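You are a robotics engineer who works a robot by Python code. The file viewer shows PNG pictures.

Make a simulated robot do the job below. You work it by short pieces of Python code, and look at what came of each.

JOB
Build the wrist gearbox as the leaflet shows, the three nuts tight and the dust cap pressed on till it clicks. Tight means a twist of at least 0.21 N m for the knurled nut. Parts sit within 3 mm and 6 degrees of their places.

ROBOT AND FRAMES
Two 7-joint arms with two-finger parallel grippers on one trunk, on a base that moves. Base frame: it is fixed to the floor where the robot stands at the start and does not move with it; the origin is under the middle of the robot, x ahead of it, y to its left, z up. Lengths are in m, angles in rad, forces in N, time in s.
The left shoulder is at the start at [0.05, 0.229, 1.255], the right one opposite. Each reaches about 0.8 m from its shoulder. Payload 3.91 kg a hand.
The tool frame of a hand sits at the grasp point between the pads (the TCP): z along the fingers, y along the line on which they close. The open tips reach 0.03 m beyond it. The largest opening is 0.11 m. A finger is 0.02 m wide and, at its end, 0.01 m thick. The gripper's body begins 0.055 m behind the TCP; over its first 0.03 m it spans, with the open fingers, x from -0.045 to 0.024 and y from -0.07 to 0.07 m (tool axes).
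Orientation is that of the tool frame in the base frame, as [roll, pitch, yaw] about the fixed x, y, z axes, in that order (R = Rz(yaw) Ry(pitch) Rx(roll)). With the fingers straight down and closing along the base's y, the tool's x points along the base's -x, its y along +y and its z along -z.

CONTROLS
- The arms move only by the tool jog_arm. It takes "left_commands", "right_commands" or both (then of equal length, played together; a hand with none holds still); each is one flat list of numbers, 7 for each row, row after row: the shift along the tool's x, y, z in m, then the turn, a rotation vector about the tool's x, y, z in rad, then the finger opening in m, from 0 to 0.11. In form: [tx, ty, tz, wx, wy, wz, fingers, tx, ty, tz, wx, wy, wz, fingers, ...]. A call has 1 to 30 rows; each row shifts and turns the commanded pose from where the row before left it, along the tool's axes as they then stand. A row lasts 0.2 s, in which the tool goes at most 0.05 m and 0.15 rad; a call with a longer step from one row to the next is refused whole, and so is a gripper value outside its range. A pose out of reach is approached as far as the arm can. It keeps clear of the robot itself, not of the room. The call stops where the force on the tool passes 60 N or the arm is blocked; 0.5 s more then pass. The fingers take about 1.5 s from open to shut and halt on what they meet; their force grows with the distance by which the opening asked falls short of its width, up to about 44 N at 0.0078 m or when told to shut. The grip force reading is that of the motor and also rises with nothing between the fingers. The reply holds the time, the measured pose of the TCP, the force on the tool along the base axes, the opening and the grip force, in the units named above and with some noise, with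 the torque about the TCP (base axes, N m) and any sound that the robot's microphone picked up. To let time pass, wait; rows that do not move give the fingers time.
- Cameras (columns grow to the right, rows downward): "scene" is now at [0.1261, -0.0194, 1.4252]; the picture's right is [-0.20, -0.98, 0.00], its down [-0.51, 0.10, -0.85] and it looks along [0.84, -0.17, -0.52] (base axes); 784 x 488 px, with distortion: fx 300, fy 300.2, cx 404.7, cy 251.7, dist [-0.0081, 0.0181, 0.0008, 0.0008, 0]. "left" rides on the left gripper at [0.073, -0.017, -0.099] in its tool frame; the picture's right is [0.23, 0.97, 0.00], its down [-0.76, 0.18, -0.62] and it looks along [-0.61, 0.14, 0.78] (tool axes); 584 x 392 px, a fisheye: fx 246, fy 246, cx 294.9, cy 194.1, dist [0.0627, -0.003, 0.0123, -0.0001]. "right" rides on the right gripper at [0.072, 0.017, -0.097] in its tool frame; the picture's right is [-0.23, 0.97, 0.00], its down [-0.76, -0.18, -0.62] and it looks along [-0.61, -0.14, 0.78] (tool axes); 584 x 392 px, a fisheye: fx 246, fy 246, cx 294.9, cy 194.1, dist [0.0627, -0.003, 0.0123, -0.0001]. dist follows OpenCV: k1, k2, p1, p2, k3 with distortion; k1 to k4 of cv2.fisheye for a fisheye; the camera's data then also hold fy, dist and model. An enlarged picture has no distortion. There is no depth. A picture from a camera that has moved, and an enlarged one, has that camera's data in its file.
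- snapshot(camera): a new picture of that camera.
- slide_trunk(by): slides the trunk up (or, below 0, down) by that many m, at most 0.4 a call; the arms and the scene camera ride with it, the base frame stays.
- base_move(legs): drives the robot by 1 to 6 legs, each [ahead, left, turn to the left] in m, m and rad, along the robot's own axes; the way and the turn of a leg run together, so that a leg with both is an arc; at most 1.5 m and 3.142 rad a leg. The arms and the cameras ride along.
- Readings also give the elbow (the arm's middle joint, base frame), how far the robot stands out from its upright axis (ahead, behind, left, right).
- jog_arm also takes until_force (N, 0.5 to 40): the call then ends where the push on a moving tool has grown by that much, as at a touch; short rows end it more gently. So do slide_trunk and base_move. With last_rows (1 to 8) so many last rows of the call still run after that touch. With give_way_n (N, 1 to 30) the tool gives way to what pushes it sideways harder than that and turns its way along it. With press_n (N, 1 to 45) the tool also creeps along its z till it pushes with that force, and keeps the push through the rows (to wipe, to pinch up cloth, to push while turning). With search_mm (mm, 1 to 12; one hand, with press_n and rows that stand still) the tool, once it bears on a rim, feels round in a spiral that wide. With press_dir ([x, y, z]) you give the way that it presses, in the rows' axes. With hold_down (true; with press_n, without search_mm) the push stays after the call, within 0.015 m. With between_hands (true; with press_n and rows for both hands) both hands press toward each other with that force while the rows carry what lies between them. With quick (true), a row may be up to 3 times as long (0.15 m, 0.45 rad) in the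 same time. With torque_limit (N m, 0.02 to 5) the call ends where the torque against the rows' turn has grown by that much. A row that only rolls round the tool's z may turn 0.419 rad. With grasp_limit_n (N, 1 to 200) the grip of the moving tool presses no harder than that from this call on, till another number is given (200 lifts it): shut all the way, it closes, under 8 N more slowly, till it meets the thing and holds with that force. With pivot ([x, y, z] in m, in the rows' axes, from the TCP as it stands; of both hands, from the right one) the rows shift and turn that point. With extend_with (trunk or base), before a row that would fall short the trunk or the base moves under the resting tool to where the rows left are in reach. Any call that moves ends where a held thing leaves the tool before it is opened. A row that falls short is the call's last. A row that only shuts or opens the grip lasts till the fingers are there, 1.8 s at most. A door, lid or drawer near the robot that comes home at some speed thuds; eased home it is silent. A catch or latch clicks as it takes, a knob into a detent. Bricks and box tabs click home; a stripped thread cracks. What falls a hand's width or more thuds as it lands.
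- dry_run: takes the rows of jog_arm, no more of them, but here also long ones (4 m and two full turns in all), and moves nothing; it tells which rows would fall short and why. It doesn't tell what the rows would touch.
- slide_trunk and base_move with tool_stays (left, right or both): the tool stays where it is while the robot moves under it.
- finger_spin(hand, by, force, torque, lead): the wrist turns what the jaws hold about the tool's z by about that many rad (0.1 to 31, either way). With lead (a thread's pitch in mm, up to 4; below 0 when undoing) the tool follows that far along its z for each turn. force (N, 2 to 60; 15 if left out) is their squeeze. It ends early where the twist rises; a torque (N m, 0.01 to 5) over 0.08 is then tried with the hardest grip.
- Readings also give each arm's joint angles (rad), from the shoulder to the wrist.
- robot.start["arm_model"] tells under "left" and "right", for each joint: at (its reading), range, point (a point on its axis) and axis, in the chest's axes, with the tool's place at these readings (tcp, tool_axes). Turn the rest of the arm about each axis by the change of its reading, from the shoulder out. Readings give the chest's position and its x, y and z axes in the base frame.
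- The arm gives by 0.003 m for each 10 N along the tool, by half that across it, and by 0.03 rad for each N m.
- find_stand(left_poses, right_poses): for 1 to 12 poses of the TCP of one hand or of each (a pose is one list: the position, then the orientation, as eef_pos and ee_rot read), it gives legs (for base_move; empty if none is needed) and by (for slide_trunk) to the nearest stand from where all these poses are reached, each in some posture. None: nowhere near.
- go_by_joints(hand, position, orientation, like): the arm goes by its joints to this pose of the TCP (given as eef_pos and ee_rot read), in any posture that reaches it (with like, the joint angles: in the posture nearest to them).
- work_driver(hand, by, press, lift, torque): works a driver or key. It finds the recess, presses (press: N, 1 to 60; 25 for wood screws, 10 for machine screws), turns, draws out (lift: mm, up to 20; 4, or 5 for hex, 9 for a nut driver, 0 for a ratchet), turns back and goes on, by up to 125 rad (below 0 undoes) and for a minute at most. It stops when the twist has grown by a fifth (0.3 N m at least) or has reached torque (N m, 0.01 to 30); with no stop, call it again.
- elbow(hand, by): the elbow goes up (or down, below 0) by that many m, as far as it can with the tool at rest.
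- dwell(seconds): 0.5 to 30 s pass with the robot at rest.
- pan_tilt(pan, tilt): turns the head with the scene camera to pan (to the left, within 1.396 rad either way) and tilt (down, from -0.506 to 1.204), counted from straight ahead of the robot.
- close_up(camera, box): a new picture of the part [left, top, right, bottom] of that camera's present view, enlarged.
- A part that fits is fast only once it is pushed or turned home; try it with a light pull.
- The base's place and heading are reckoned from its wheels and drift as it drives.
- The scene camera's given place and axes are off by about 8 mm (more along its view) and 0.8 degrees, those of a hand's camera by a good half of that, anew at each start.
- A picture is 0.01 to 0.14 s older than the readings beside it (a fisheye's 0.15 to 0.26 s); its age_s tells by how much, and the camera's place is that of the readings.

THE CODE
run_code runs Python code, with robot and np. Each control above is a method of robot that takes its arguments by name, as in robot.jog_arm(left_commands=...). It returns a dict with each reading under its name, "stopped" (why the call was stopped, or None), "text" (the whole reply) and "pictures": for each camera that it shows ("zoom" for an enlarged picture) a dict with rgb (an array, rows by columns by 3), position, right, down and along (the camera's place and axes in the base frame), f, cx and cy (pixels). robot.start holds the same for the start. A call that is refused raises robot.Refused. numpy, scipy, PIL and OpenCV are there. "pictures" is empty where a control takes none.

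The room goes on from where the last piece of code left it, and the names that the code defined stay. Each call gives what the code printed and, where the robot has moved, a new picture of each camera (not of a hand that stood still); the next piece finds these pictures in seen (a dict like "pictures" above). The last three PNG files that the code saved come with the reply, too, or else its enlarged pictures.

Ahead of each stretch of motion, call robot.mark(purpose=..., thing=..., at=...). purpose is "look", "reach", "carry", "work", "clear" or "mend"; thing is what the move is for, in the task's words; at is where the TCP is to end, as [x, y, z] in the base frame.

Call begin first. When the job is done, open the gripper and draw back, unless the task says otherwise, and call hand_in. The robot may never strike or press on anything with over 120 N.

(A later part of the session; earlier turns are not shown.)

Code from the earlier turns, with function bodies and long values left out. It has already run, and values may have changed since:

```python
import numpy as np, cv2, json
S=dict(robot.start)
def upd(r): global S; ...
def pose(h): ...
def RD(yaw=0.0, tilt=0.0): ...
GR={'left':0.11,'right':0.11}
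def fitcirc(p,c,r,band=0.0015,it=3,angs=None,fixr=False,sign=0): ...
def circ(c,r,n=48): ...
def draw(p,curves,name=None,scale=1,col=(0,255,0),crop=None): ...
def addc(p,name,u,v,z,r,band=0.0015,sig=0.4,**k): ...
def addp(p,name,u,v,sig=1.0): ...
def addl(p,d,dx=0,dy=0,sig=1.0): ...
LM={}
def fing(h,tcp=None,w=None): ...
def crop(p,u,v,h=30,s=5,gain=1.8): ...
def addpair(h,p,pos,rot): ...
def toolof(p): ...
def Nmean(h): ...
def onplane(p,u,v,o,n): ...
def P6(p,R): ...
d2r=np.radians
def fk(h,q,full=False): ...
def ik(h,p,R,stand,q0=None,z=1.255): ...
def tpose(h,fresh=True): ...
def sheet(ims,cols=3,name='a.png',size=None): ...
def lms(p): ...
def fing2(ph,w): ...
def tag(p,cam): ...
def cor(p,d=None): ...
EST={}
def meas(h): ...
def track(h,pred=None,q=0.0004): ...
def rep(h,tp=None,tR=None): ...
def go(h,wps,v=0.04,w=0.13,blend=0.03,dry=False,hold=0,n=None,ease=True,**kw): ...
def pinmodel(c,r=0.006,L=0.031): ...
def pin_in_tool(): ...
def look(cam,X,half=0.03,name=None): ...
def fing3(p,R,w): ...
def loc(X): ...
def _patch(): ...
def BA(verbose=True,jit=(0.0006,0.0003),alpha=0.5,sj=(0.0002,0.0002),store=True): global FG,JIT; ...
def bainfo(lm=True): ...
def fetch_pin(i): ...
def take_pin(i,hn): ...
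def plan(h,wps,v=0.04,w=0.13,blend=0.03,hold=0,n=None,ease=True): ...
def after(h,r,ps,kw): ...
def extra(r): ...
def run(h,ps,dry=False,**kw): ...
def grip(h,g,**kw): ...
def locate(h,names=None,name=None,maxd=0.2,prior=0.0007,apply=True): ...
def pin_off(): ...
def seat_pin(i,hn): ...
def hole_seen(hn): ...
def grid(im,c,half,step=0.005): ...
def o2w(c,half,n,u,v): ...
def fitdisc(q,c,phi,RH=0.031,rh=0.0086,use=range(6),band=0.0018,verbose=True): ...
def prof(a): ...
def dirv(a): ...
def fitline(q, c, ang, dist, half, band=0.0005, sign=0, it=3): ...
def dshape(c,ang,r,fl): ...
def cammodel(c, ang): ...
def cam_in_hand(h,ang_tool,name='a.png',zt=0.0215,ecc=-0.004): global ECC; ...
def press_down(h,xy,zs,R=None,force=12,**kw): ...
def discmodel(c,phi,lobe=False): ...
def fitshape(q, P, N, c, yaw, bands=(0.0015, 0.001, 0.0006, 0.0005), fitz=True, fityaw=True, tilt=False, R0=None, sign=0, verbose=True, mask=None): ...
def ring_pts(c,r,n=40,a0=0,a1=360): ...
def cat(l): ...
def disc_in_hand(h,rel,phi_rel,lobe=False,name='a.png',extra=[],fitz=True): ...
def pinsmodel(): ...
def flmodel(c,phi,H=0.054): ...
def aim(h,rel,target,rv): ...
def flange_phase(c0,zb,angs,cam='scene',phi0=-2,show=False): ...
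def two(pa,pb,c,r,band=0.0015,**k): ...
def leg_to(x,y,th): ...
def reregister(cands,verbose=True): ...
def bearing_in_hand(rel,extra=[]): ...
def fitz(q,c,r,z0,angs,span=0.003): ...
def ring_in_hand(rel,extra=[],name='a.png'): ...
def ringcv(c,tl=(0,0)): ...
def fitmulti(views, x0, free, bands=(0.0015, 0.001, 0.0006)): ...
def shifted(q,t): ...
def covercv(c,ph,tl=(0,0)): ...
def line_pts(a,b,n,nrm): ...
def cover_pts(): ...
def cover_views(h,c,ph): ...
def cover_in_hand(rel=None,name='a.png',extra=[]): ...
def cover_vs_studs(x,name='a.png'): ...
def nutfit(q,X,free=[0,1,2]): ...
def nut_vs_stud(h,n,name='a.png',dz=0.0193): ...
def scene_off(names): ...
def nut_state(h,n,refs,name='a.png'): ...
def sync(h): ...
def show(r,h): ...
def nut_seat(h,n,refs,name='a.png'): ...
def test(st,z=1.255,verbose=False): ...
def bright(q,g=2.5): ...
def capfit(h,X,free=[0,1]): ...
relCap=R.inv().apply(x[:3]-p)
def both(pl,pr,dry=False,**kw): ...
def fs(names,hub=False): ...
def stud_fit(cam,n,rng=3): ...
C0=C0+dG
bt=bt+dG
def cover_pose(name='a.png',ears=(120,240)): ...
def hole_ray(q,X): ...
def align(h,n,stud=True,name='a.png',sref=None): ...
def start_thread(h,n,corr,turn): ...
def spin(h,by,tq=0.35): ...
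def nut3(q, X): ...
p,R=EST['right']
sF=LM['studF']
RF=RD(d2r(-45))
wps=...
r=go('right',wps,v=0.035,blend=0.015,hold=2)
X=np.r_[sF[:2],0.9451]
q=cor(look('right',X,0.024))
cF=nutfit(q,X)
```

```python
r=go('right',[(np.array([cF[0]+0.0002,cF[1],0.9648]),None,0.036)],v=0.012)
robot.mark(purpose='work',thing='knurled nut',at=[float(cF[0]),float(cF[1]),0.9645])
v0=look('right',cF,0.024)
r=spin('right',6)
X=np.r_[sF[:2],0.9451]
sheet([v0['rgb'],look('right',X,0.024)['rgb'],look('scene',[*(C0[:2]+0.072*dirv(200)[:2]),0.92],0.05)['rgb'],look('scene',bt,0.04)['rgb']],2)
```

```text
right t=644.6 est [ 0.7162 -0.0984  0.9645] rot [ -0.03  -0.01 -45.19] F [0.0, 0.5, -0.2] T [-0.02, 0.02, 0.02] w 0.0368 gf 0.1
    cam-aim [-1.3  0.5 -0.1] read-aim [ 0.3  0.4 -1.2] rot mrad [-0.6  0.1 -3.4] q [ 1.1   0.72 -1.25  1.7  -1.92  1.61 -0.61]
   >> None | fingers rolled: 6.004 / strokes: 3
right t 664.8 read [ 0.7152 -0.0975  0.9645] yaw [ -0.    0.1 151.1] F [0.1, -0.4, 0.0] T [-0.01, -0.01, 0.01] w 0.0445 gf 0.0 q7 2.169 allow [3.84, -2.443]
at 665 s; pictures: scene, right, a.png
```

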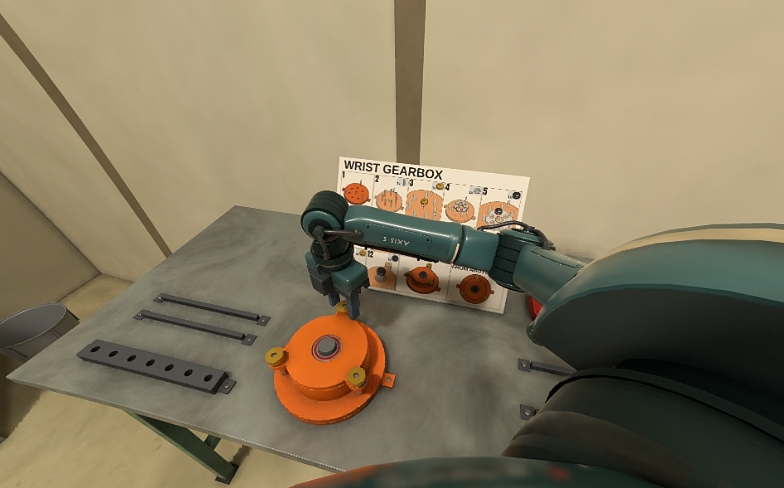

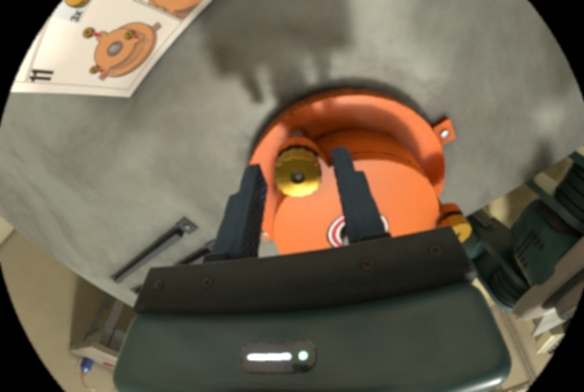

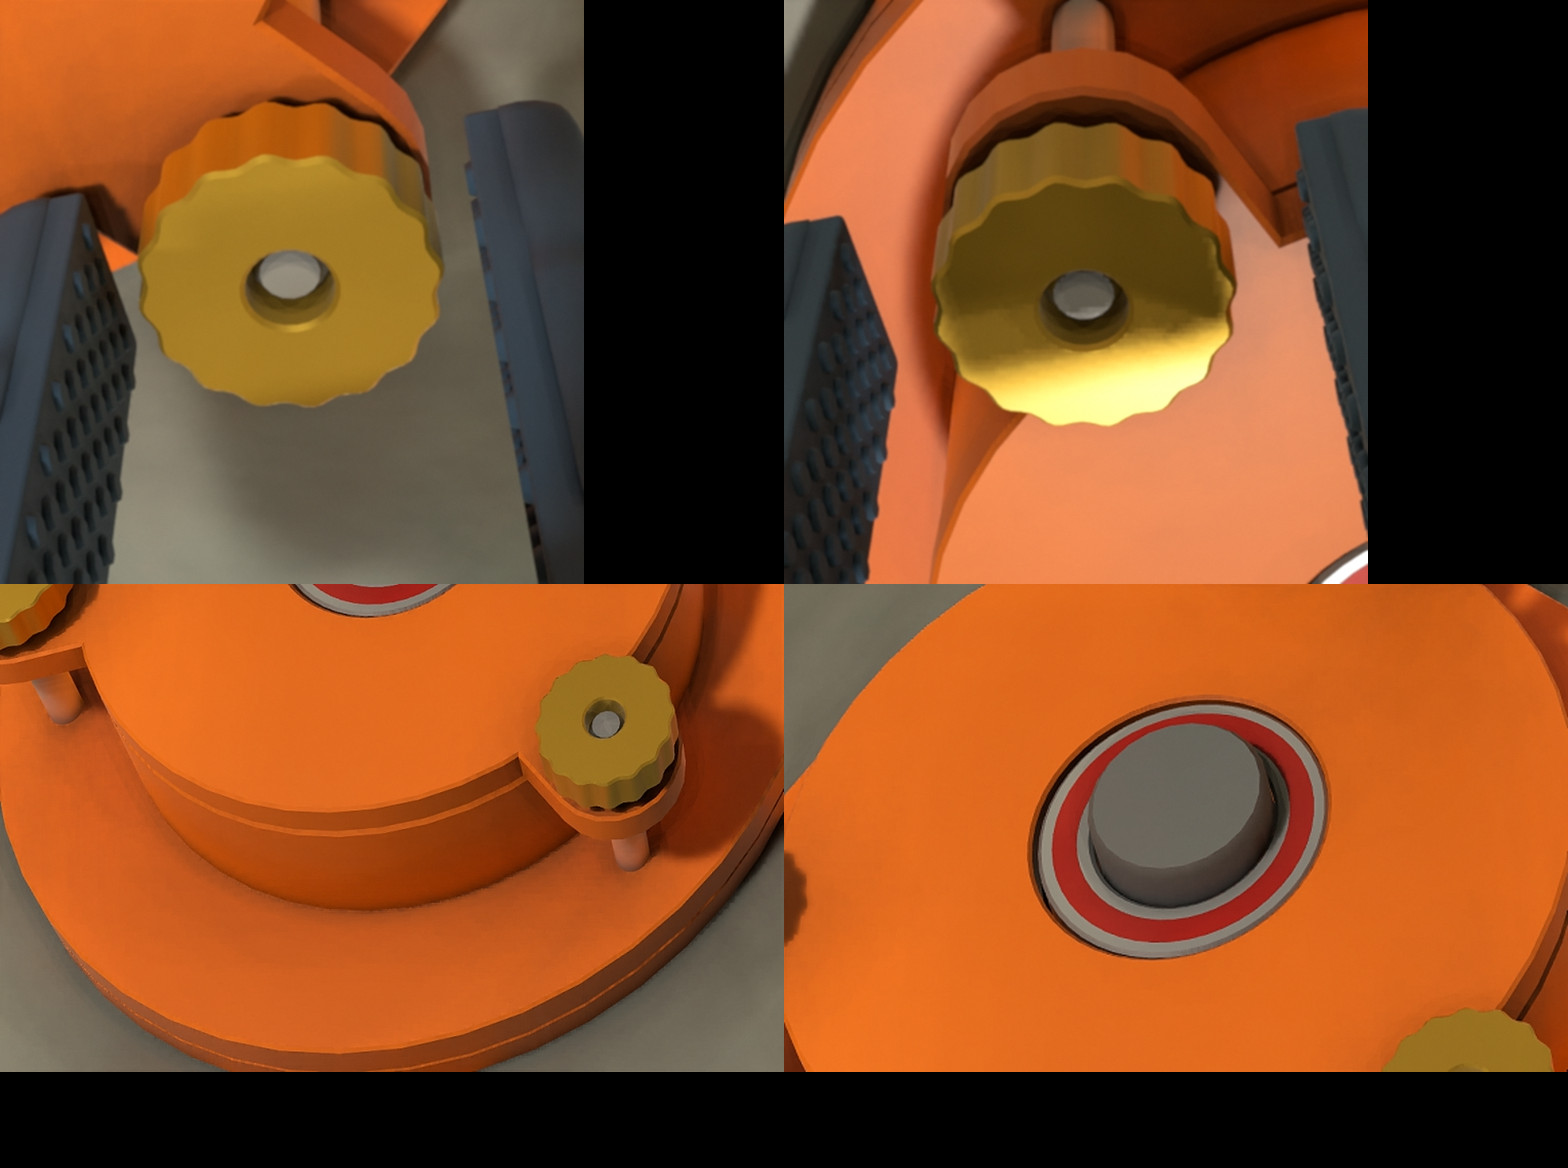

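```python
p,R=EST['right']; q=cor(look('right',X,0.024)); cF=nutfit(q,X); print('nut in tool',R.inv().apply(cF-p)*1000)
GR['right']=0.0445
r=grip('right',0.018); T0=np.array(S['right_wrist_torque']); y0=np.degrees((pose('right')[1]*RD().inv()).as_euler('xyz'))[2]
v0=look('right',cF,0.024)
r=upd(robot.jog_arm(right_commands=[0,0,0,0,0,0.02,0.018]*30,torque_limit=0.35)); show(r,'right'); sync('right')
print('turned deg',y0-np.degrees((pose('right')[1]*RD().inv()).as_euler('xyz'))[2],T0)
sheet([v0['rgb'],look('right',cF,0.024)['rgb']],2)
```

```text
multi [ 0.7179 -0.099   0.9451] rot deg [0. 0. 0.] med 0.345 n 40
  hole [ 0.7178 -0.0986  0.9451] 4.08 0.194 outer [ 0.7191 -0.1005  0.9451] 14.51
nut in tool [ 2.6644 -0.3239 19.7561]
right t=665.6 est [ 0.7153 -0.0976  0.9648] rot [ -0.19  -0.14 151.04] F [0.2, -0.6, -0.4] T [0.0, -0.01, -0.01] w 0.0281 gf 41.0
    cam-aim [ 0.1 -0.1  0.3] read-aim [-0.1  0.1 -0.4] rot mrad [-0.  -0.   0.1] q [ 0.9   0.63 -0.96  1.7  -2.09  1.78  2.17]
   >> stopped in row 3 (right hand): the torque grew by the amount asked; the commanded pose is now the measured one | 
right t 666.6 read [ 0.7152 -0.0975  0.9645] yaw [ -0.    0.1 150.3] F [0.8, 0.7, -0.2] T [0.02, -0.07, -0.08] w 0.0278 gf 41.2 q7 2.183 allow [0.873, -5.236]
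turned deg 0.802140913183166 [ 0.   -0.01 -0.01]
at 667 s; pictures: scene, right, a.png
```

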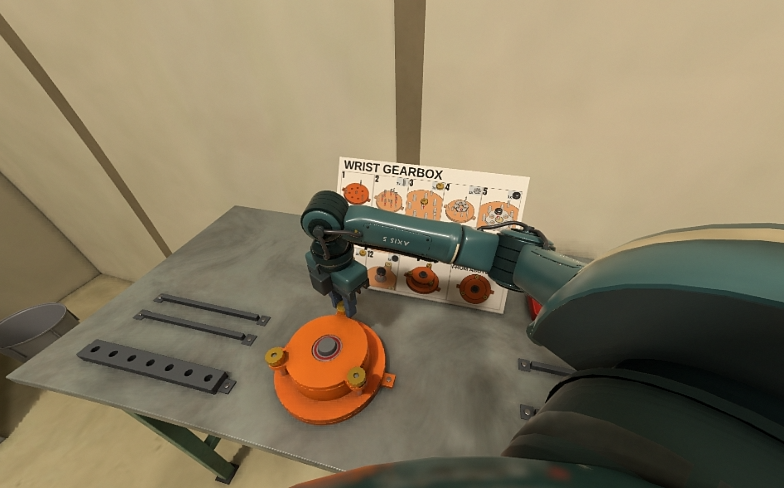

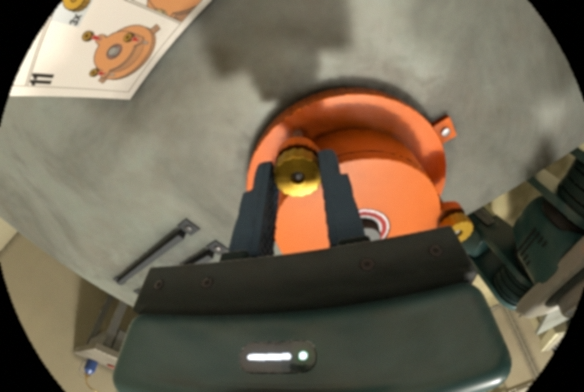

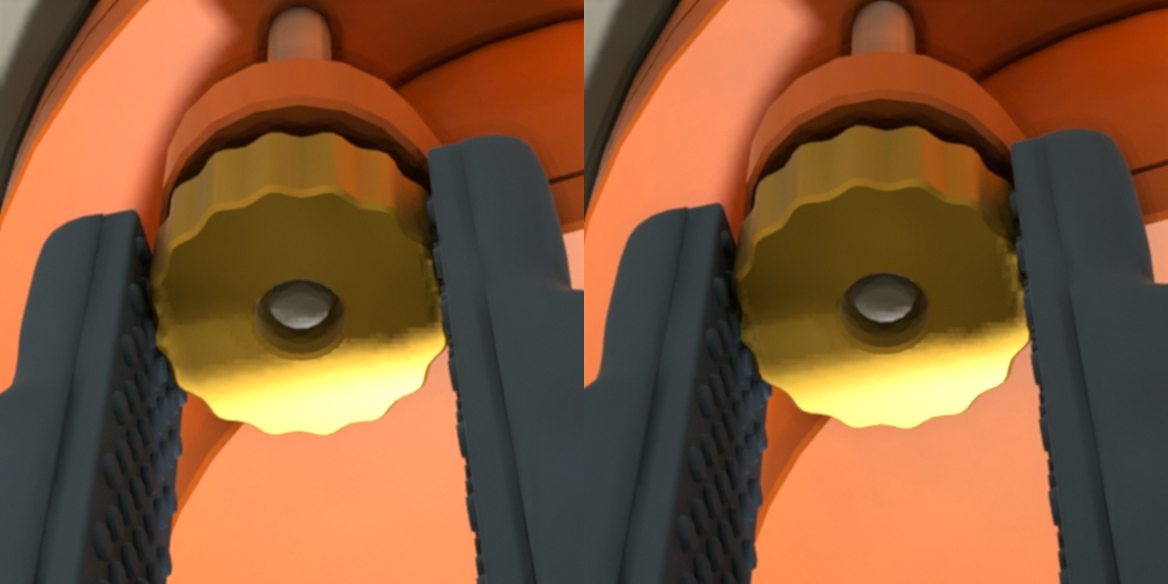

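```python
soL,_=stud_fit('scene','studL',1); soR,_=stud_fit('scene','studR',1); so=(soL+soR)/2
q=shifted(cor(look('scene',bt+[0,0,0.01],0.025)),-so); cH,rH,e,E=fitcirc(q,np.r_[C0[:2],0.939],0.0148,band=0.0015,it=4); print('hub',cH,(cH-C0)*1000,rH,e)
sheet([draw(q,[circ(cH,rH),circ(np.r_[cH[:2],0.9291],0.016)])],2)
hubT=cH.copy()
sync('left'); pL,RL=EST['left']; print(pL,(RL*RD().inv()).as_euler('xyz',degrees=True))
Rh=RD(d2r(-12)); hv=np.r_[hubT[:2]-Rh.apply(relCap)[:2],0.939+0.0323+0.012]
pl=plan('left',[(np.array([0.54,-0.01,1.025]),Rh,None),(hv+[-0.008,0.006,0.018],None,None),(hv,None,None)],v=0.04,blend=0.02,hold=2); print(len(pl))
r=run('left',pl+[(hv-[0,0,0.025],Rh,GR['left'])],dry=True)
```

```text
scene studL [0.9344 0.1228 0.    ] 2.95 0.032
   scene studR [0.0617 0.4104 0.    ] 2.95 0.023
hub [ 0.6318 -0.093   0.939 ] [ 0.023  -1.6849 58.5395] 0.01474715541029448 4.373716289656198e-05
[0.3343 0.1529 1.0289] [  0.044    0.0741 -12.1753]
14
15 rows every row is in reach
at 667 s; pictures: scene, a.png
```

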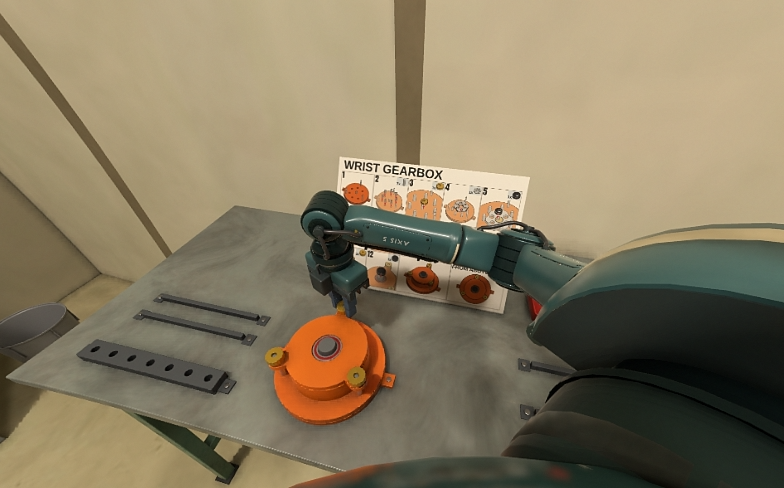

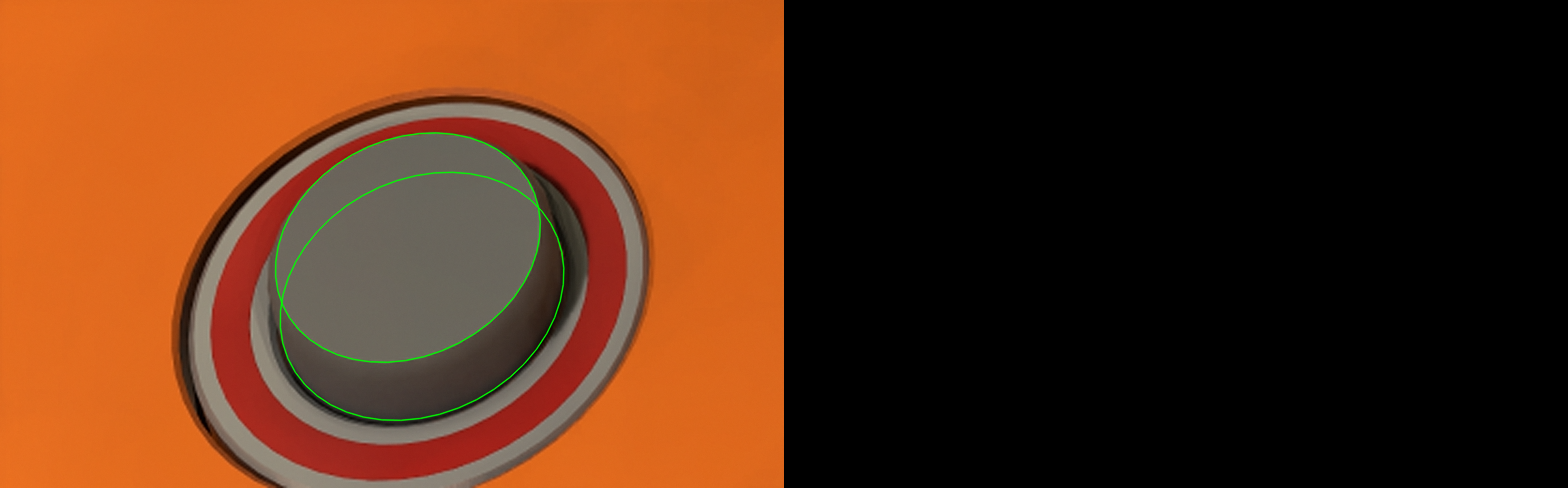

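```python
GR['right']=0.018
robot.mark(purpose='clear',thing='knurled nut',at=[0.70,-0.32,1.005])
r=grip('right',0.042)
p,R=EST['right']
pr=plan('right',[(p+[0,-0.001,0.028],None,0.044),(np.array([0.70,-0.32,1.005]),RD(d2r(-160)),0.05)],v=0.04,blend=0.02,hold=0)
print(len(pr),len(pl))
r=run('right',pr[:0]+pr,dry=True)
robot.mark(purpose='carry',thing='dust cap',at=[float(hv[0]),float(hv[1]),0.964])
both(pl,pr,dry=True)
r=both(pl,pr)
p,R=EST['left']; x,q=capfit('left',p+R.apply(relCap)); relCap=R.inv().apply(x[:3]-p); print('cap top in tool',relCap*1000)
vs=[look('scene',hubT+[0,0,0.012],0.035),look('right',hubT+[0,0,0.012],0.04)]
sheet([draw(q,[circ(x[:3],0.0205)])]+[v['rgb'] for v in vs if v is not None],2)
```

```text
right t=667.1 est [ 0.7159 -0.098   0.9645] rot [ -0.08  -0.01 150.69] F [0.5, 0.1, 0.0] T [0.0, 0.01, -0.04] w 0.0418 gf 0.0
    cam-aim [ 1.2  0.  -1.6] read-aim [-0.7  0.9 -0.6] rot mrad [-0.7  1.4  7. ] q [ 0.9   0.63 -0.96  1.7  -2.09  1.78  2.17]
10 14
10 rows every row is in reach
14 every row is in reach
left t=670.0 est [ 0.63   -0.0922  0.9827] rot [ -0.     0.13 -12.06] F [0.2, -0.5, -1.3] T [-0.01, -0.01, -0.03] w 0.0425 gf 44.5
    cam-aim [ 0.1  0.7 -0.5] read-aim [ 0.7  1.1 -1.4] rot mrad [ 0.2  2.3 -1.1] q [ 1.25 -0.14 -1.44  1.27  1.22 -1.64  0.35]
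right t=670.0 est [ 0.7011 -0.3201  1.0055] rot [  -0.37   -0.03 -159.55] F [0.0, 0.2, 0.5] T [-0.02, 0.01, 0.0] w 0.0493 gf 0.1
    cam-aim [ 2.4 -0.6  1.1] read-aim [1.8 0.1 0.6] rot mrad [-1.2  4.4  7.9] q [ 0.74  1.51 -0.95  2.34 -1.75  1.45  1.29]
  multi [ 0.632  -0.0924  0.9624] rot deg [0. 0. 0.] med 0.146 n 72
cap top in tool [-2.0302  0.1749 20.2973]
at 670 s; pictures: scene, right, left, a.png
```

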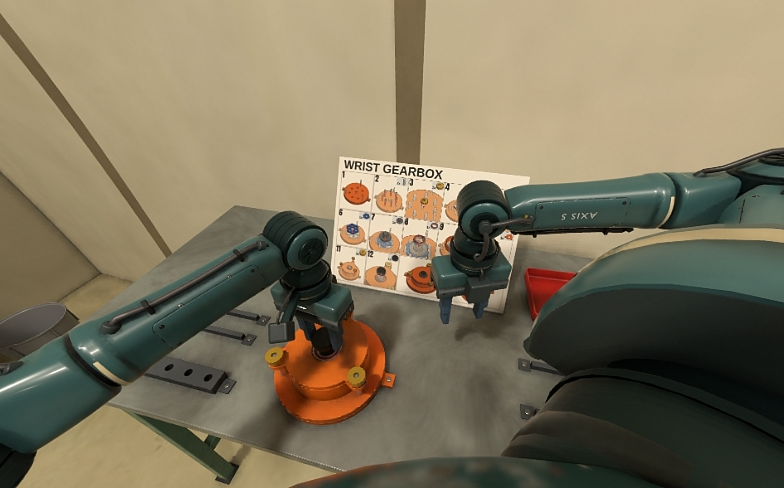

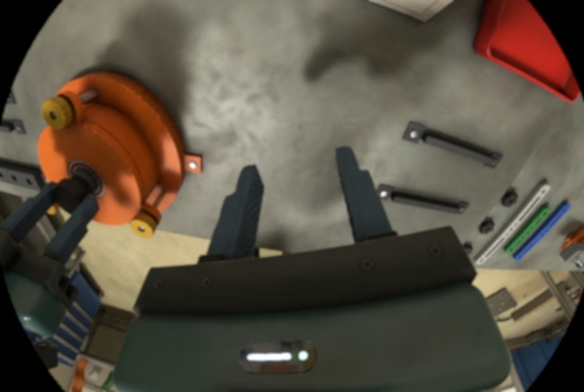

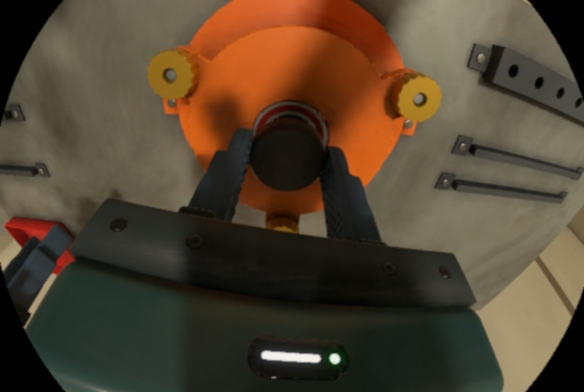

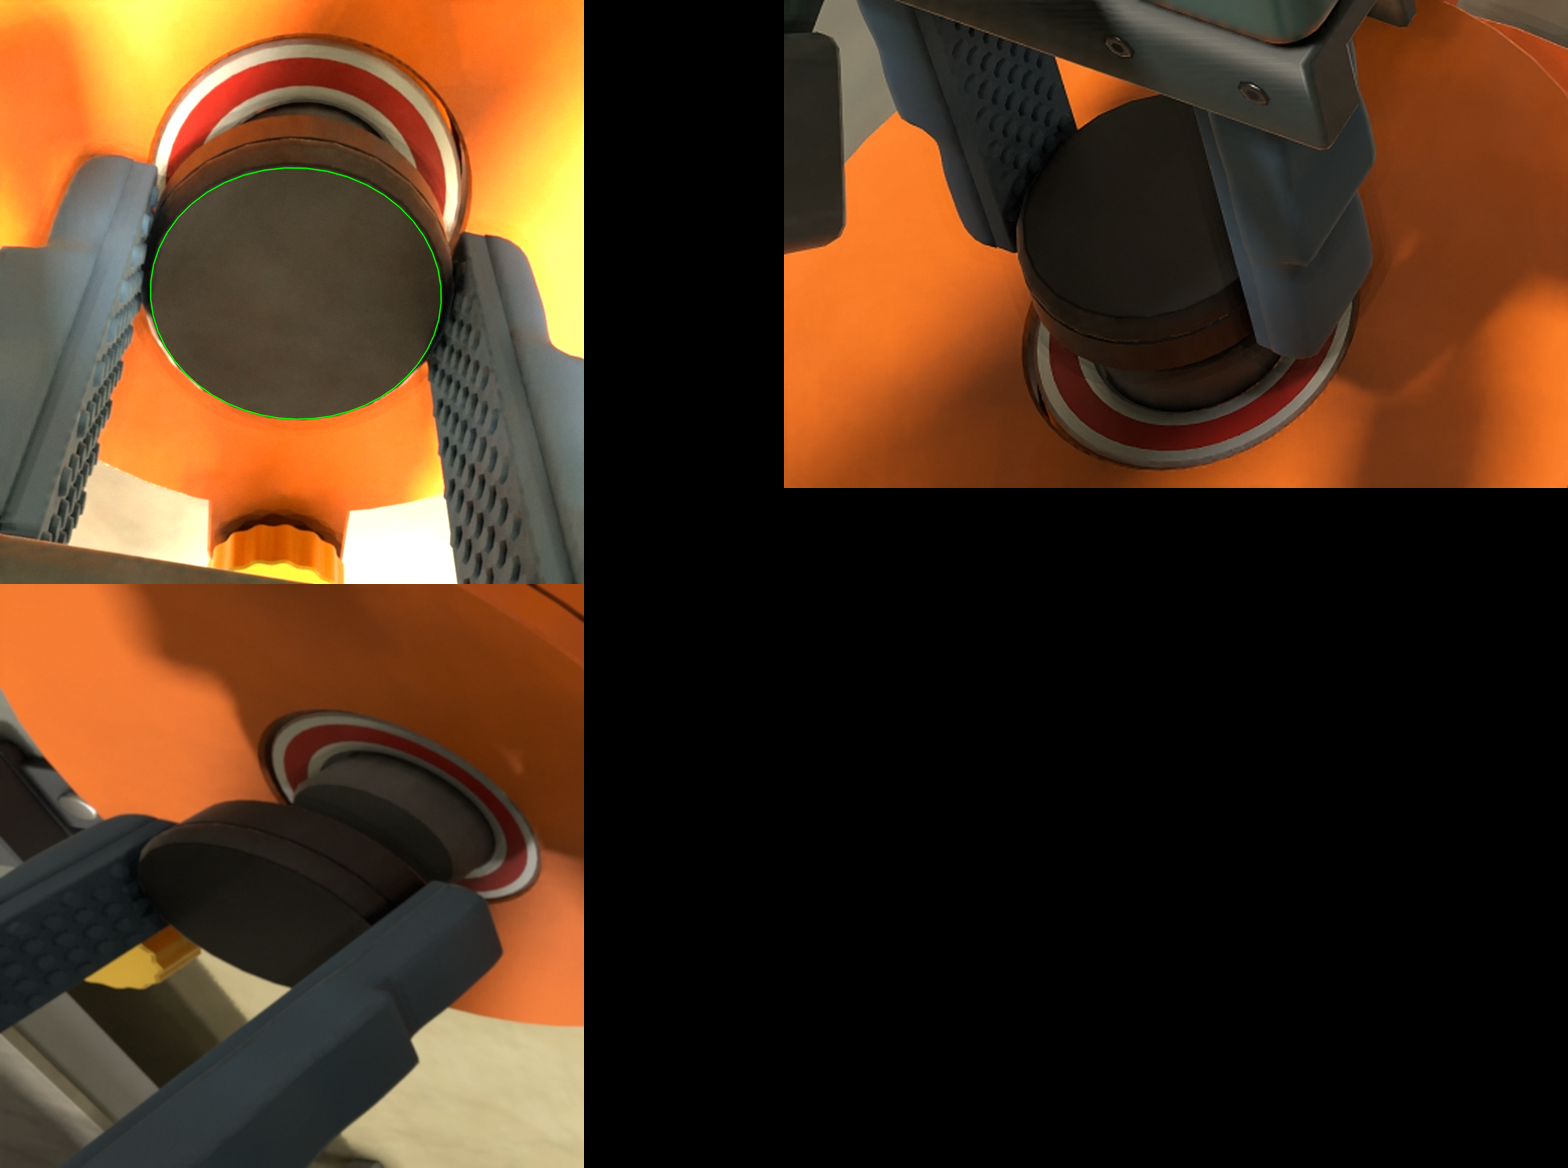

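```python
b0=np.r_[hubT[:2],0.9291]
def cap_vs_hub(X,name='a.png'):
    V=[];ims=[]
    for cam,(a0,a1),(c0,c1),(d0,d1) in[('left',(100,240),(0,360),(110,230)),('scene',(140,290),(60,250),(140,245)),('right',(-130,20),(-40,150),(-45,20))]:
        v=look(cam,(b0+X)/2,0.04); q=cor(v)
        xb=fitmulti([(q,*cat([ring_pts([0,0,0],0.0234,60,a0,a1),ring_pts([0,0,0],0.01905,40,a0+30,a1-30)]))],[*b0,0,0,0],[0,1],bands=(0.002,0.0015,0.001,0.0005))
        q=bright(shifted(q,b0-xb[:3]),2.2)
        P,N=cat([ring_pts([0,0,0],0.0205,60,c0,c1)]); V.append((q,P,N))
        x1=fitmulti([V[-1]],[*X,0,0,0],[0,1],bands=(0.0015,0.001,0.0006)); print(cam,'cap-hub',(x1[:3]-b0)*1000)
    x=fitmulti(V,[*X,0,0,0],[0,1,2],bands=(0.0015,0.001,0.0006)); print('joint cap-hub',(x[:3]-b0)*1000)
    sheet([draw(q,[circ(x[:3],0.0205),circ(x[:3]-[0,0,0.012],0.022),circ(b0,0.0234),circ(b0,0.01905),circ(hubT,0.0148)]) for q,P,N in V],2,name); return x[:3]
xc=cap_vs_hub(p+R.apply(relCap))
```

```text
multi [ 0.6317 -0.0916  0.9291] rot deg [0. 0. 0.] med 0.019 n 100
  multi [ 0.6321 -0.0938  0.9624] rot deg [0. 0. 0.] med 0.166 n 60
left cap-hub [ 0.3601 -0.8154 33.3093]
  multi [ 0.6324 -0.0925  0.9291] rot deg [0. 0. 0.] med 0.032 n 100
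  multi [ 0.6317 -0.0921  0.9624] rot deg [0. 0. 0.] med 0.127 n 60
scene cap-hub [-0.0688  0.9092 33.3093]
  multi [ 0.6327 -0.0919  0.9291] rot deg [0. 0. 0.] med 0.119 n 100
  multi [ 0.6338 -0.0929  0.9624] rot deg [0. 0. 0.] med 0.28 n 60
right cap-hub [ 2.0317  0.0453 33.3093]
  multi [ 0.6313 -0.0932  0.9635] rot deg [0. 0. 0.] med 0.224 n 180
joint cap-hub [-0.4166 -0.2566 34.3785]
at 670 s; pictures: a.png
```

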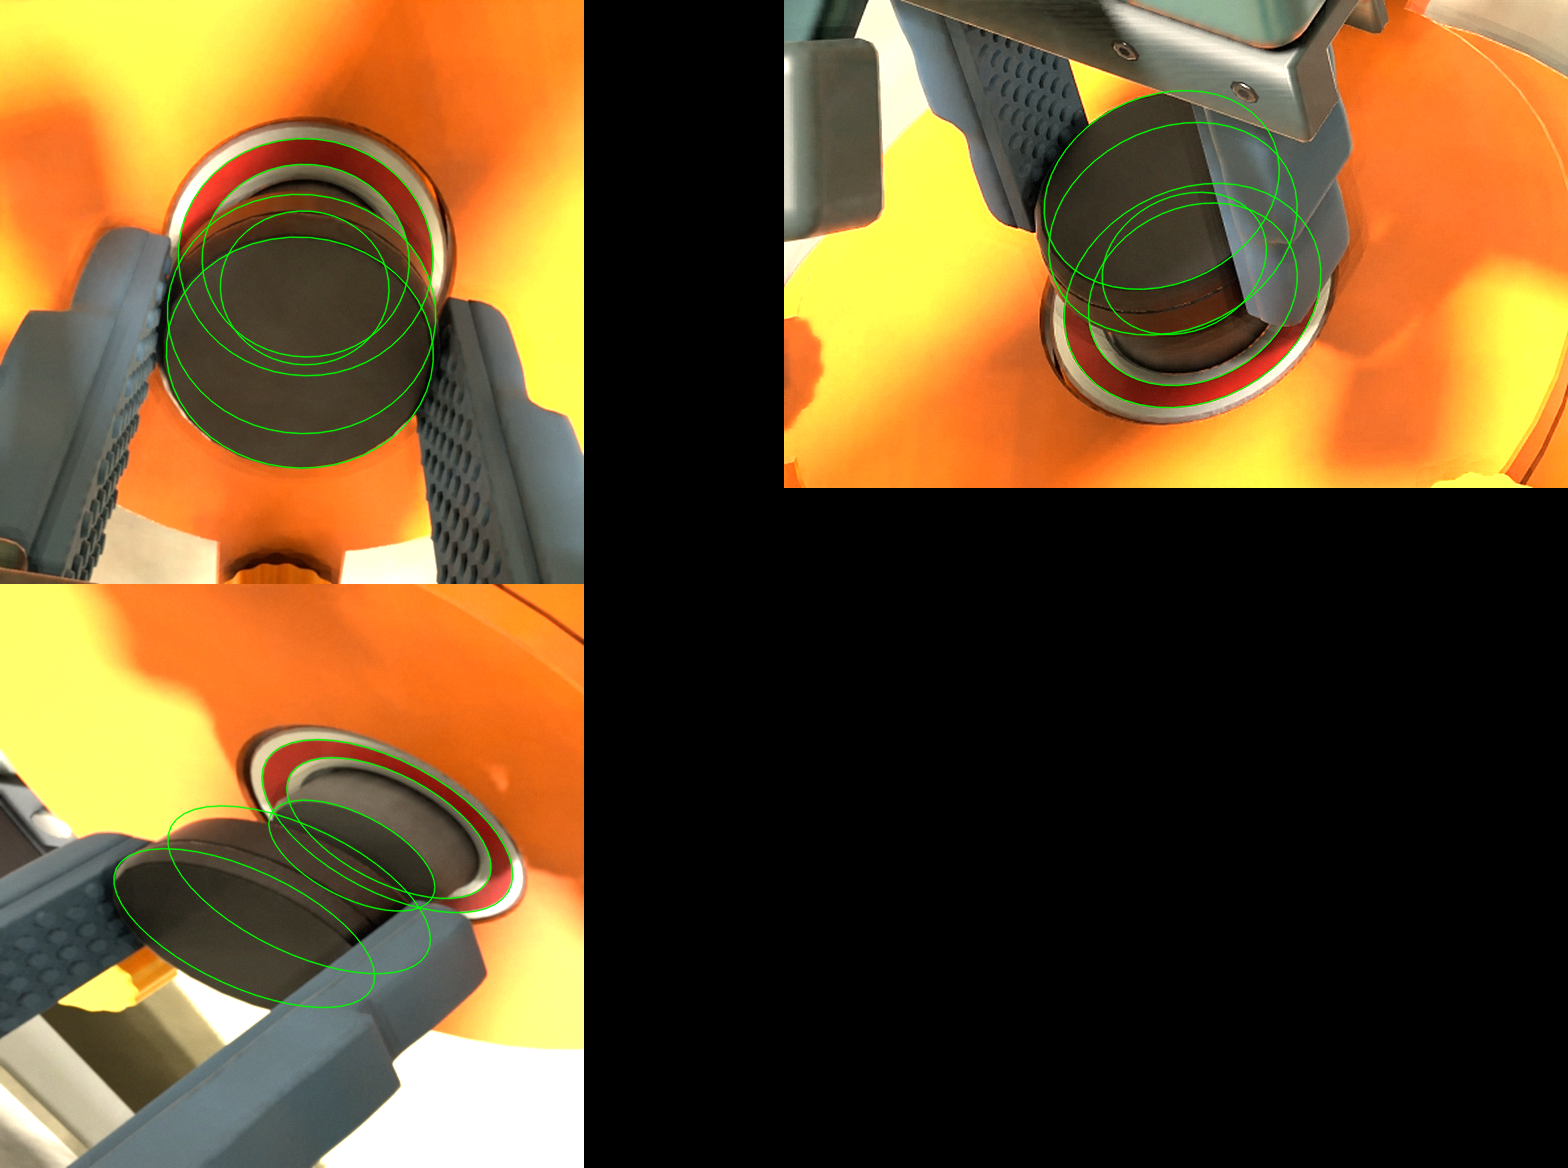

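```python
def cap_vs_hub(X,name='a.png',cams=('left','scene','right')):
    V=[];ims=[]
    for cam,(a0,a1),(c0,c1),(d0,d1) in[('left',(100,240),(0,360),(125,210)),('scene',(140,290),(100,250),(150,245)),('right',(-130,20),(-40,150),(-45,20))]:
        if cam not in cams: continue
        v=look(cam,(b0+X)/2,0.036); q=cor(v)
        xb=fitmulti([(q,*cat([ring_pts([0,0,0],0.0234,60,a0,a1),ring_pts([0,0,0],0.01905,40,a0+30,a1-30)]))],[*b0,0,0,0],[0,1],bands=(0.002,0.0015,0.001,0.0005))
        q=bright(shifted(q,b0-xb[:3]),2.6)
        P,N=cat([ring_pts([0,0,0],0.0204,60,c0,c1),ring_pts([0,0,-0.0116],0.022,20,d0,d1)]); V.append((q,P,N))
        x1=fitmulti([V[-1]],[*X,0,0,0],[0,1],bands=(0.001,0.0006)); print(cam,'cap-hub',(x1[:3]-b0)*1000)
    x=fitmulti(V,[*X,0,0,0],[0,1,2],bands=(0.001,0.0006,0.0005)); print('joint cap-hub',(x[:3]-b0)*1000)
    sheet([draw(q,[circ(x[:3],0.0204),circ(x[:3]-[0,0,0.0116],0.022),circ(b0,0.0234),circ(hubT,0.0148)]) for q,P,N in V],2,name); return x[:3]
xc=cap_vs_hub(b0+[-0.001,-0.0004,0.0355])
```

```text
multi [ 0.6316 -0.0916  0.9291] rot deg [0. 0. 0.] med 0.013 n 100
  multi [ 0.6305 -0.0936  0.9646] rot deg [0. 0. 0.] med 0.197 n 80
left cap-hub [-1.2474 -0.5892 35.5   ]
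  multi [ 0.6323 -0.0923  0.9291] rot deg [0. 0. 0.] med 0.022 n 100
  multi [ 0.6303 -0.0931  0.9646] rot deg [0. 0. 0.] med 0.109 n 80
scene cap-hub [-1.4236 -0.0969 35.5   ]
  multi [ 0.6326 -0.0919  0.9291] rot deg [0. 0. 0.] med 0.109 n 100
  multi [ 0.6295 -0.0928  0.9646] rot deg [0. 0. 0.] med 0.103 n 80
right cap-hub [-2.303   0.1945 35.5   ]
  multi [ 0.6301 -0.0936  0.9651] rot deg [0. 0. 0.] med 0.201 n 240
joint cap-hub [-1.683  -0.6293 36.038 ]
at 670 s; pictures: a.png
```

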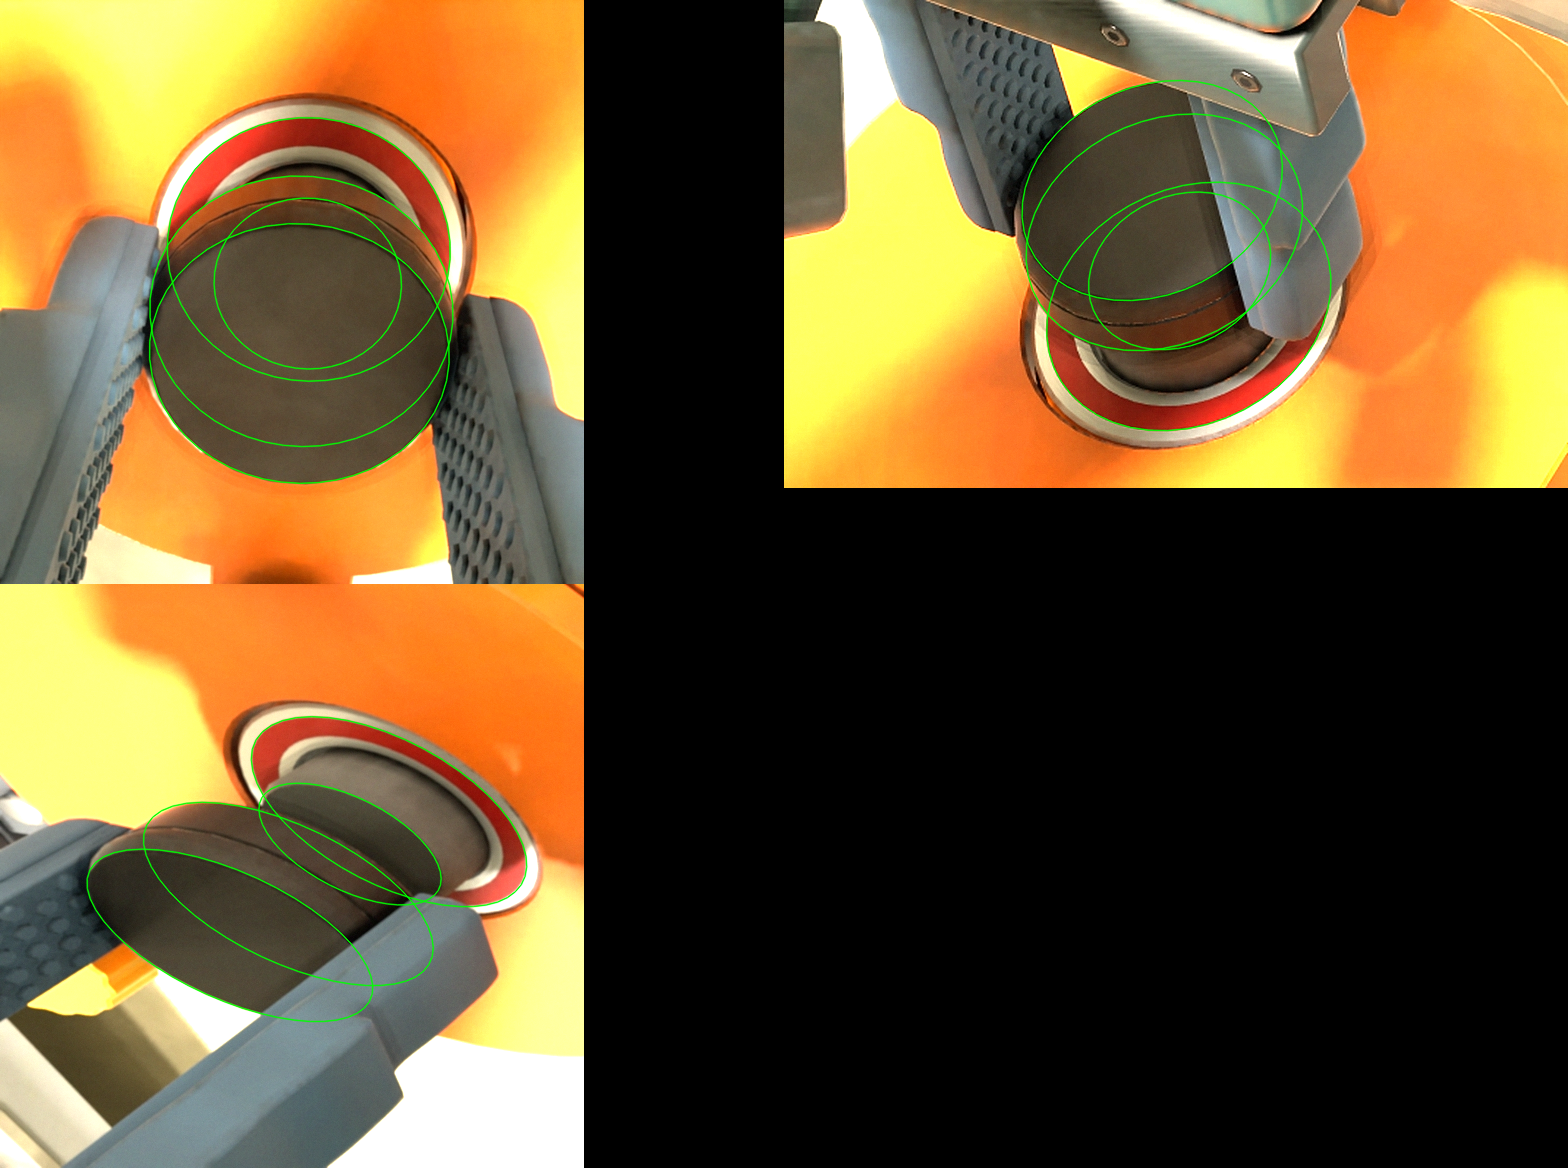

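```python
p,R=EST['left']
r=go('left',[(p+[0.00165,0.00055,-0.0125],None,None)],v=0.007,hold=2)
xc=cap_vs_hub(b0+[0,0,0.0235])
```

```text
left t=671.3 est [ 0.6318 -0.0914  0.9702] rot [  0.12   0.12 -12.19] F [0.4, -0.1, 1.1] T [-0.02, 0.02, 0.0] w 0.0425 gf 43.7
    cam-aim [-0.5  0.9 -0.2] read-aim [1.  0.1 0.1] rot mrad [ 2.2  1.8 -3.4] q [ 1.23 -0.14 -1.46  1.25  1.2  -1.62  0.33]
  multi [ 0.632  -0.0916  0.9291] rot deg [0. 0. 0.] med 0.019 n 100
  multi [ 0.6315 -0.0927  0.9526] rot deg [0. 0. 0.] med 0.13 n 80
left cap-hub [-0.2219  0.2609 23.5   ]
  multi [ 0.6322 -0.0923  0.9291] rot deg [0. 0. 0.] med 0.034 n 100
  multi [ 0.6316 -0.0928  0.9526] rot deg [0. 0. 0.] med 0.168 n 80
scene cap-hub [-0.1385  0.1284 23.5   ]
  multi [ 0.633  -0.0919  0.9291] rot deg [0. 0. 0.] med 0.076 n 100
  multi [ 0.6329 -0.0938  0.9526] rot deg [0. 0. 0.] med 0.133 n 80
right cap-hub [ 1.1741 -0.8312 23.5   ]
  multi [ 0.6321 -0.0925  0.9518] rot deg [0. 0. 0.] med 0.161 n 240
joint cap-hub [ 0.3566  0.4397 22.6532]
at 671 s; pictures: scene, left, a.png
```

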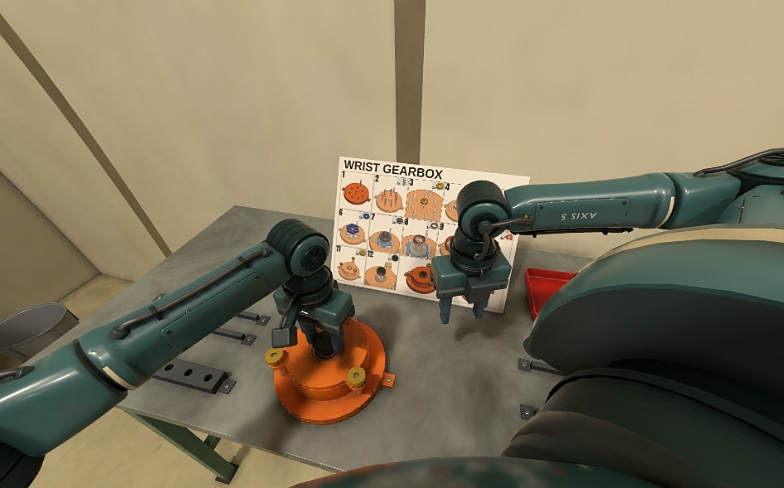

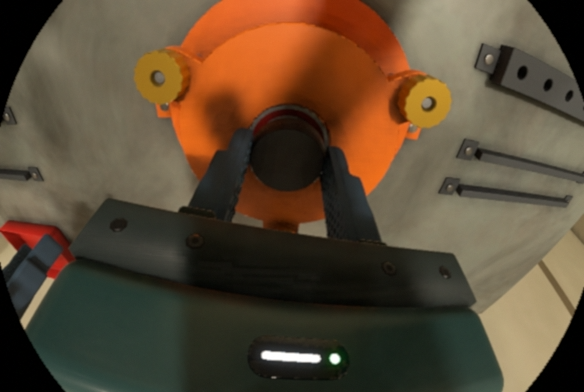

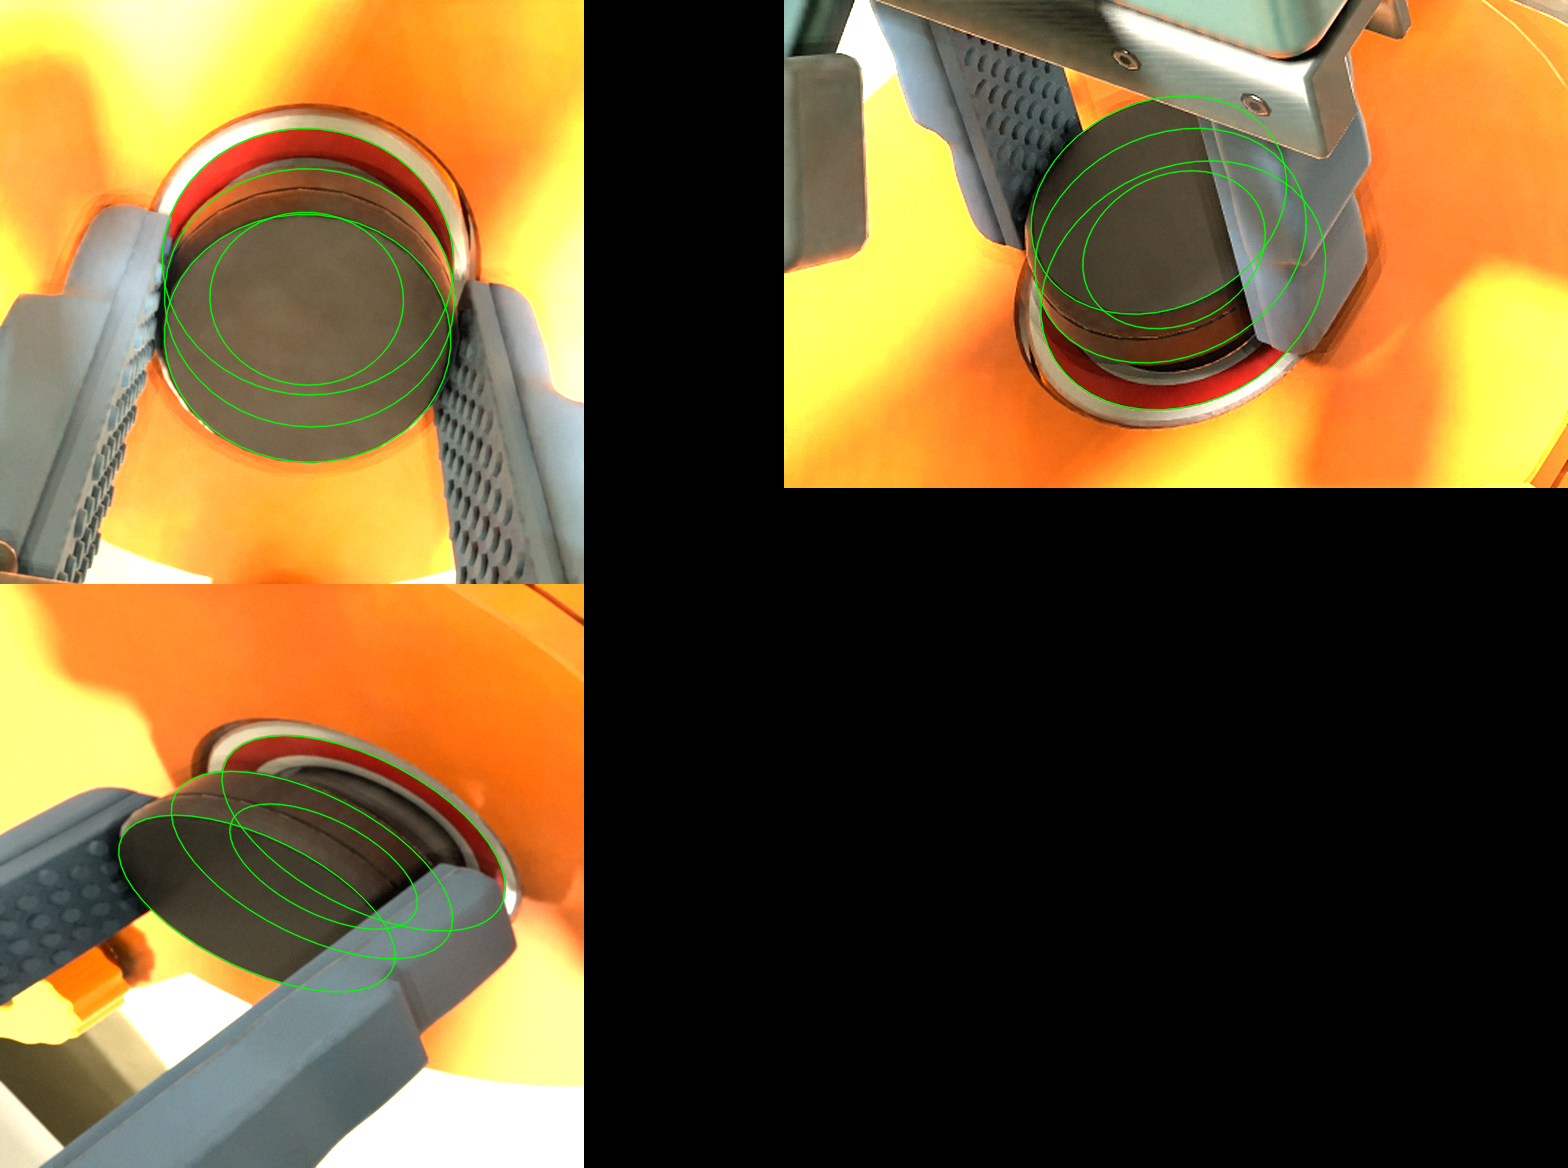

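```python
p,R=EST['left']; d=R.inv().apply([-0.0003,-0.00035,0]); z0=pose('left')[0][2]
robot.mark(purpose='work',thing='dust cap',at=[float(p[0]),float(p[1]),0.961])
r=upd(robot.jog_arm(left_commands=[float(d[0]),float(d[1]),0,0,0,0,0.032]+[0,0,0,0,0,0,0.032]*5,press_n=8,hold_down=True)); show(r,'left'); print(S['left_mean force'],'sunk mm',(z0-pose('left')[0][2])*1000)
sync('left')
sheet([bright(look(c_,b0+[0,0,0.01],0.036),2)['rgb'] for c_ in('left','scene','right')],2)
```

```text
left t 672.8 read [ 0.6319 -0.0926  0.9626] yaw [  0.    0.2 -12. ] F [-1.4, 0.8, 7.2] T [0.02, 0.02, 0.02] w 0.0425 gf 44.1 q7 0.33 allow [3.316, -2.967]
[-0.72, 0.19, 6.01] sunk mm 7.70000000000004
at 673 s; pictures: scene, left, a.png
```

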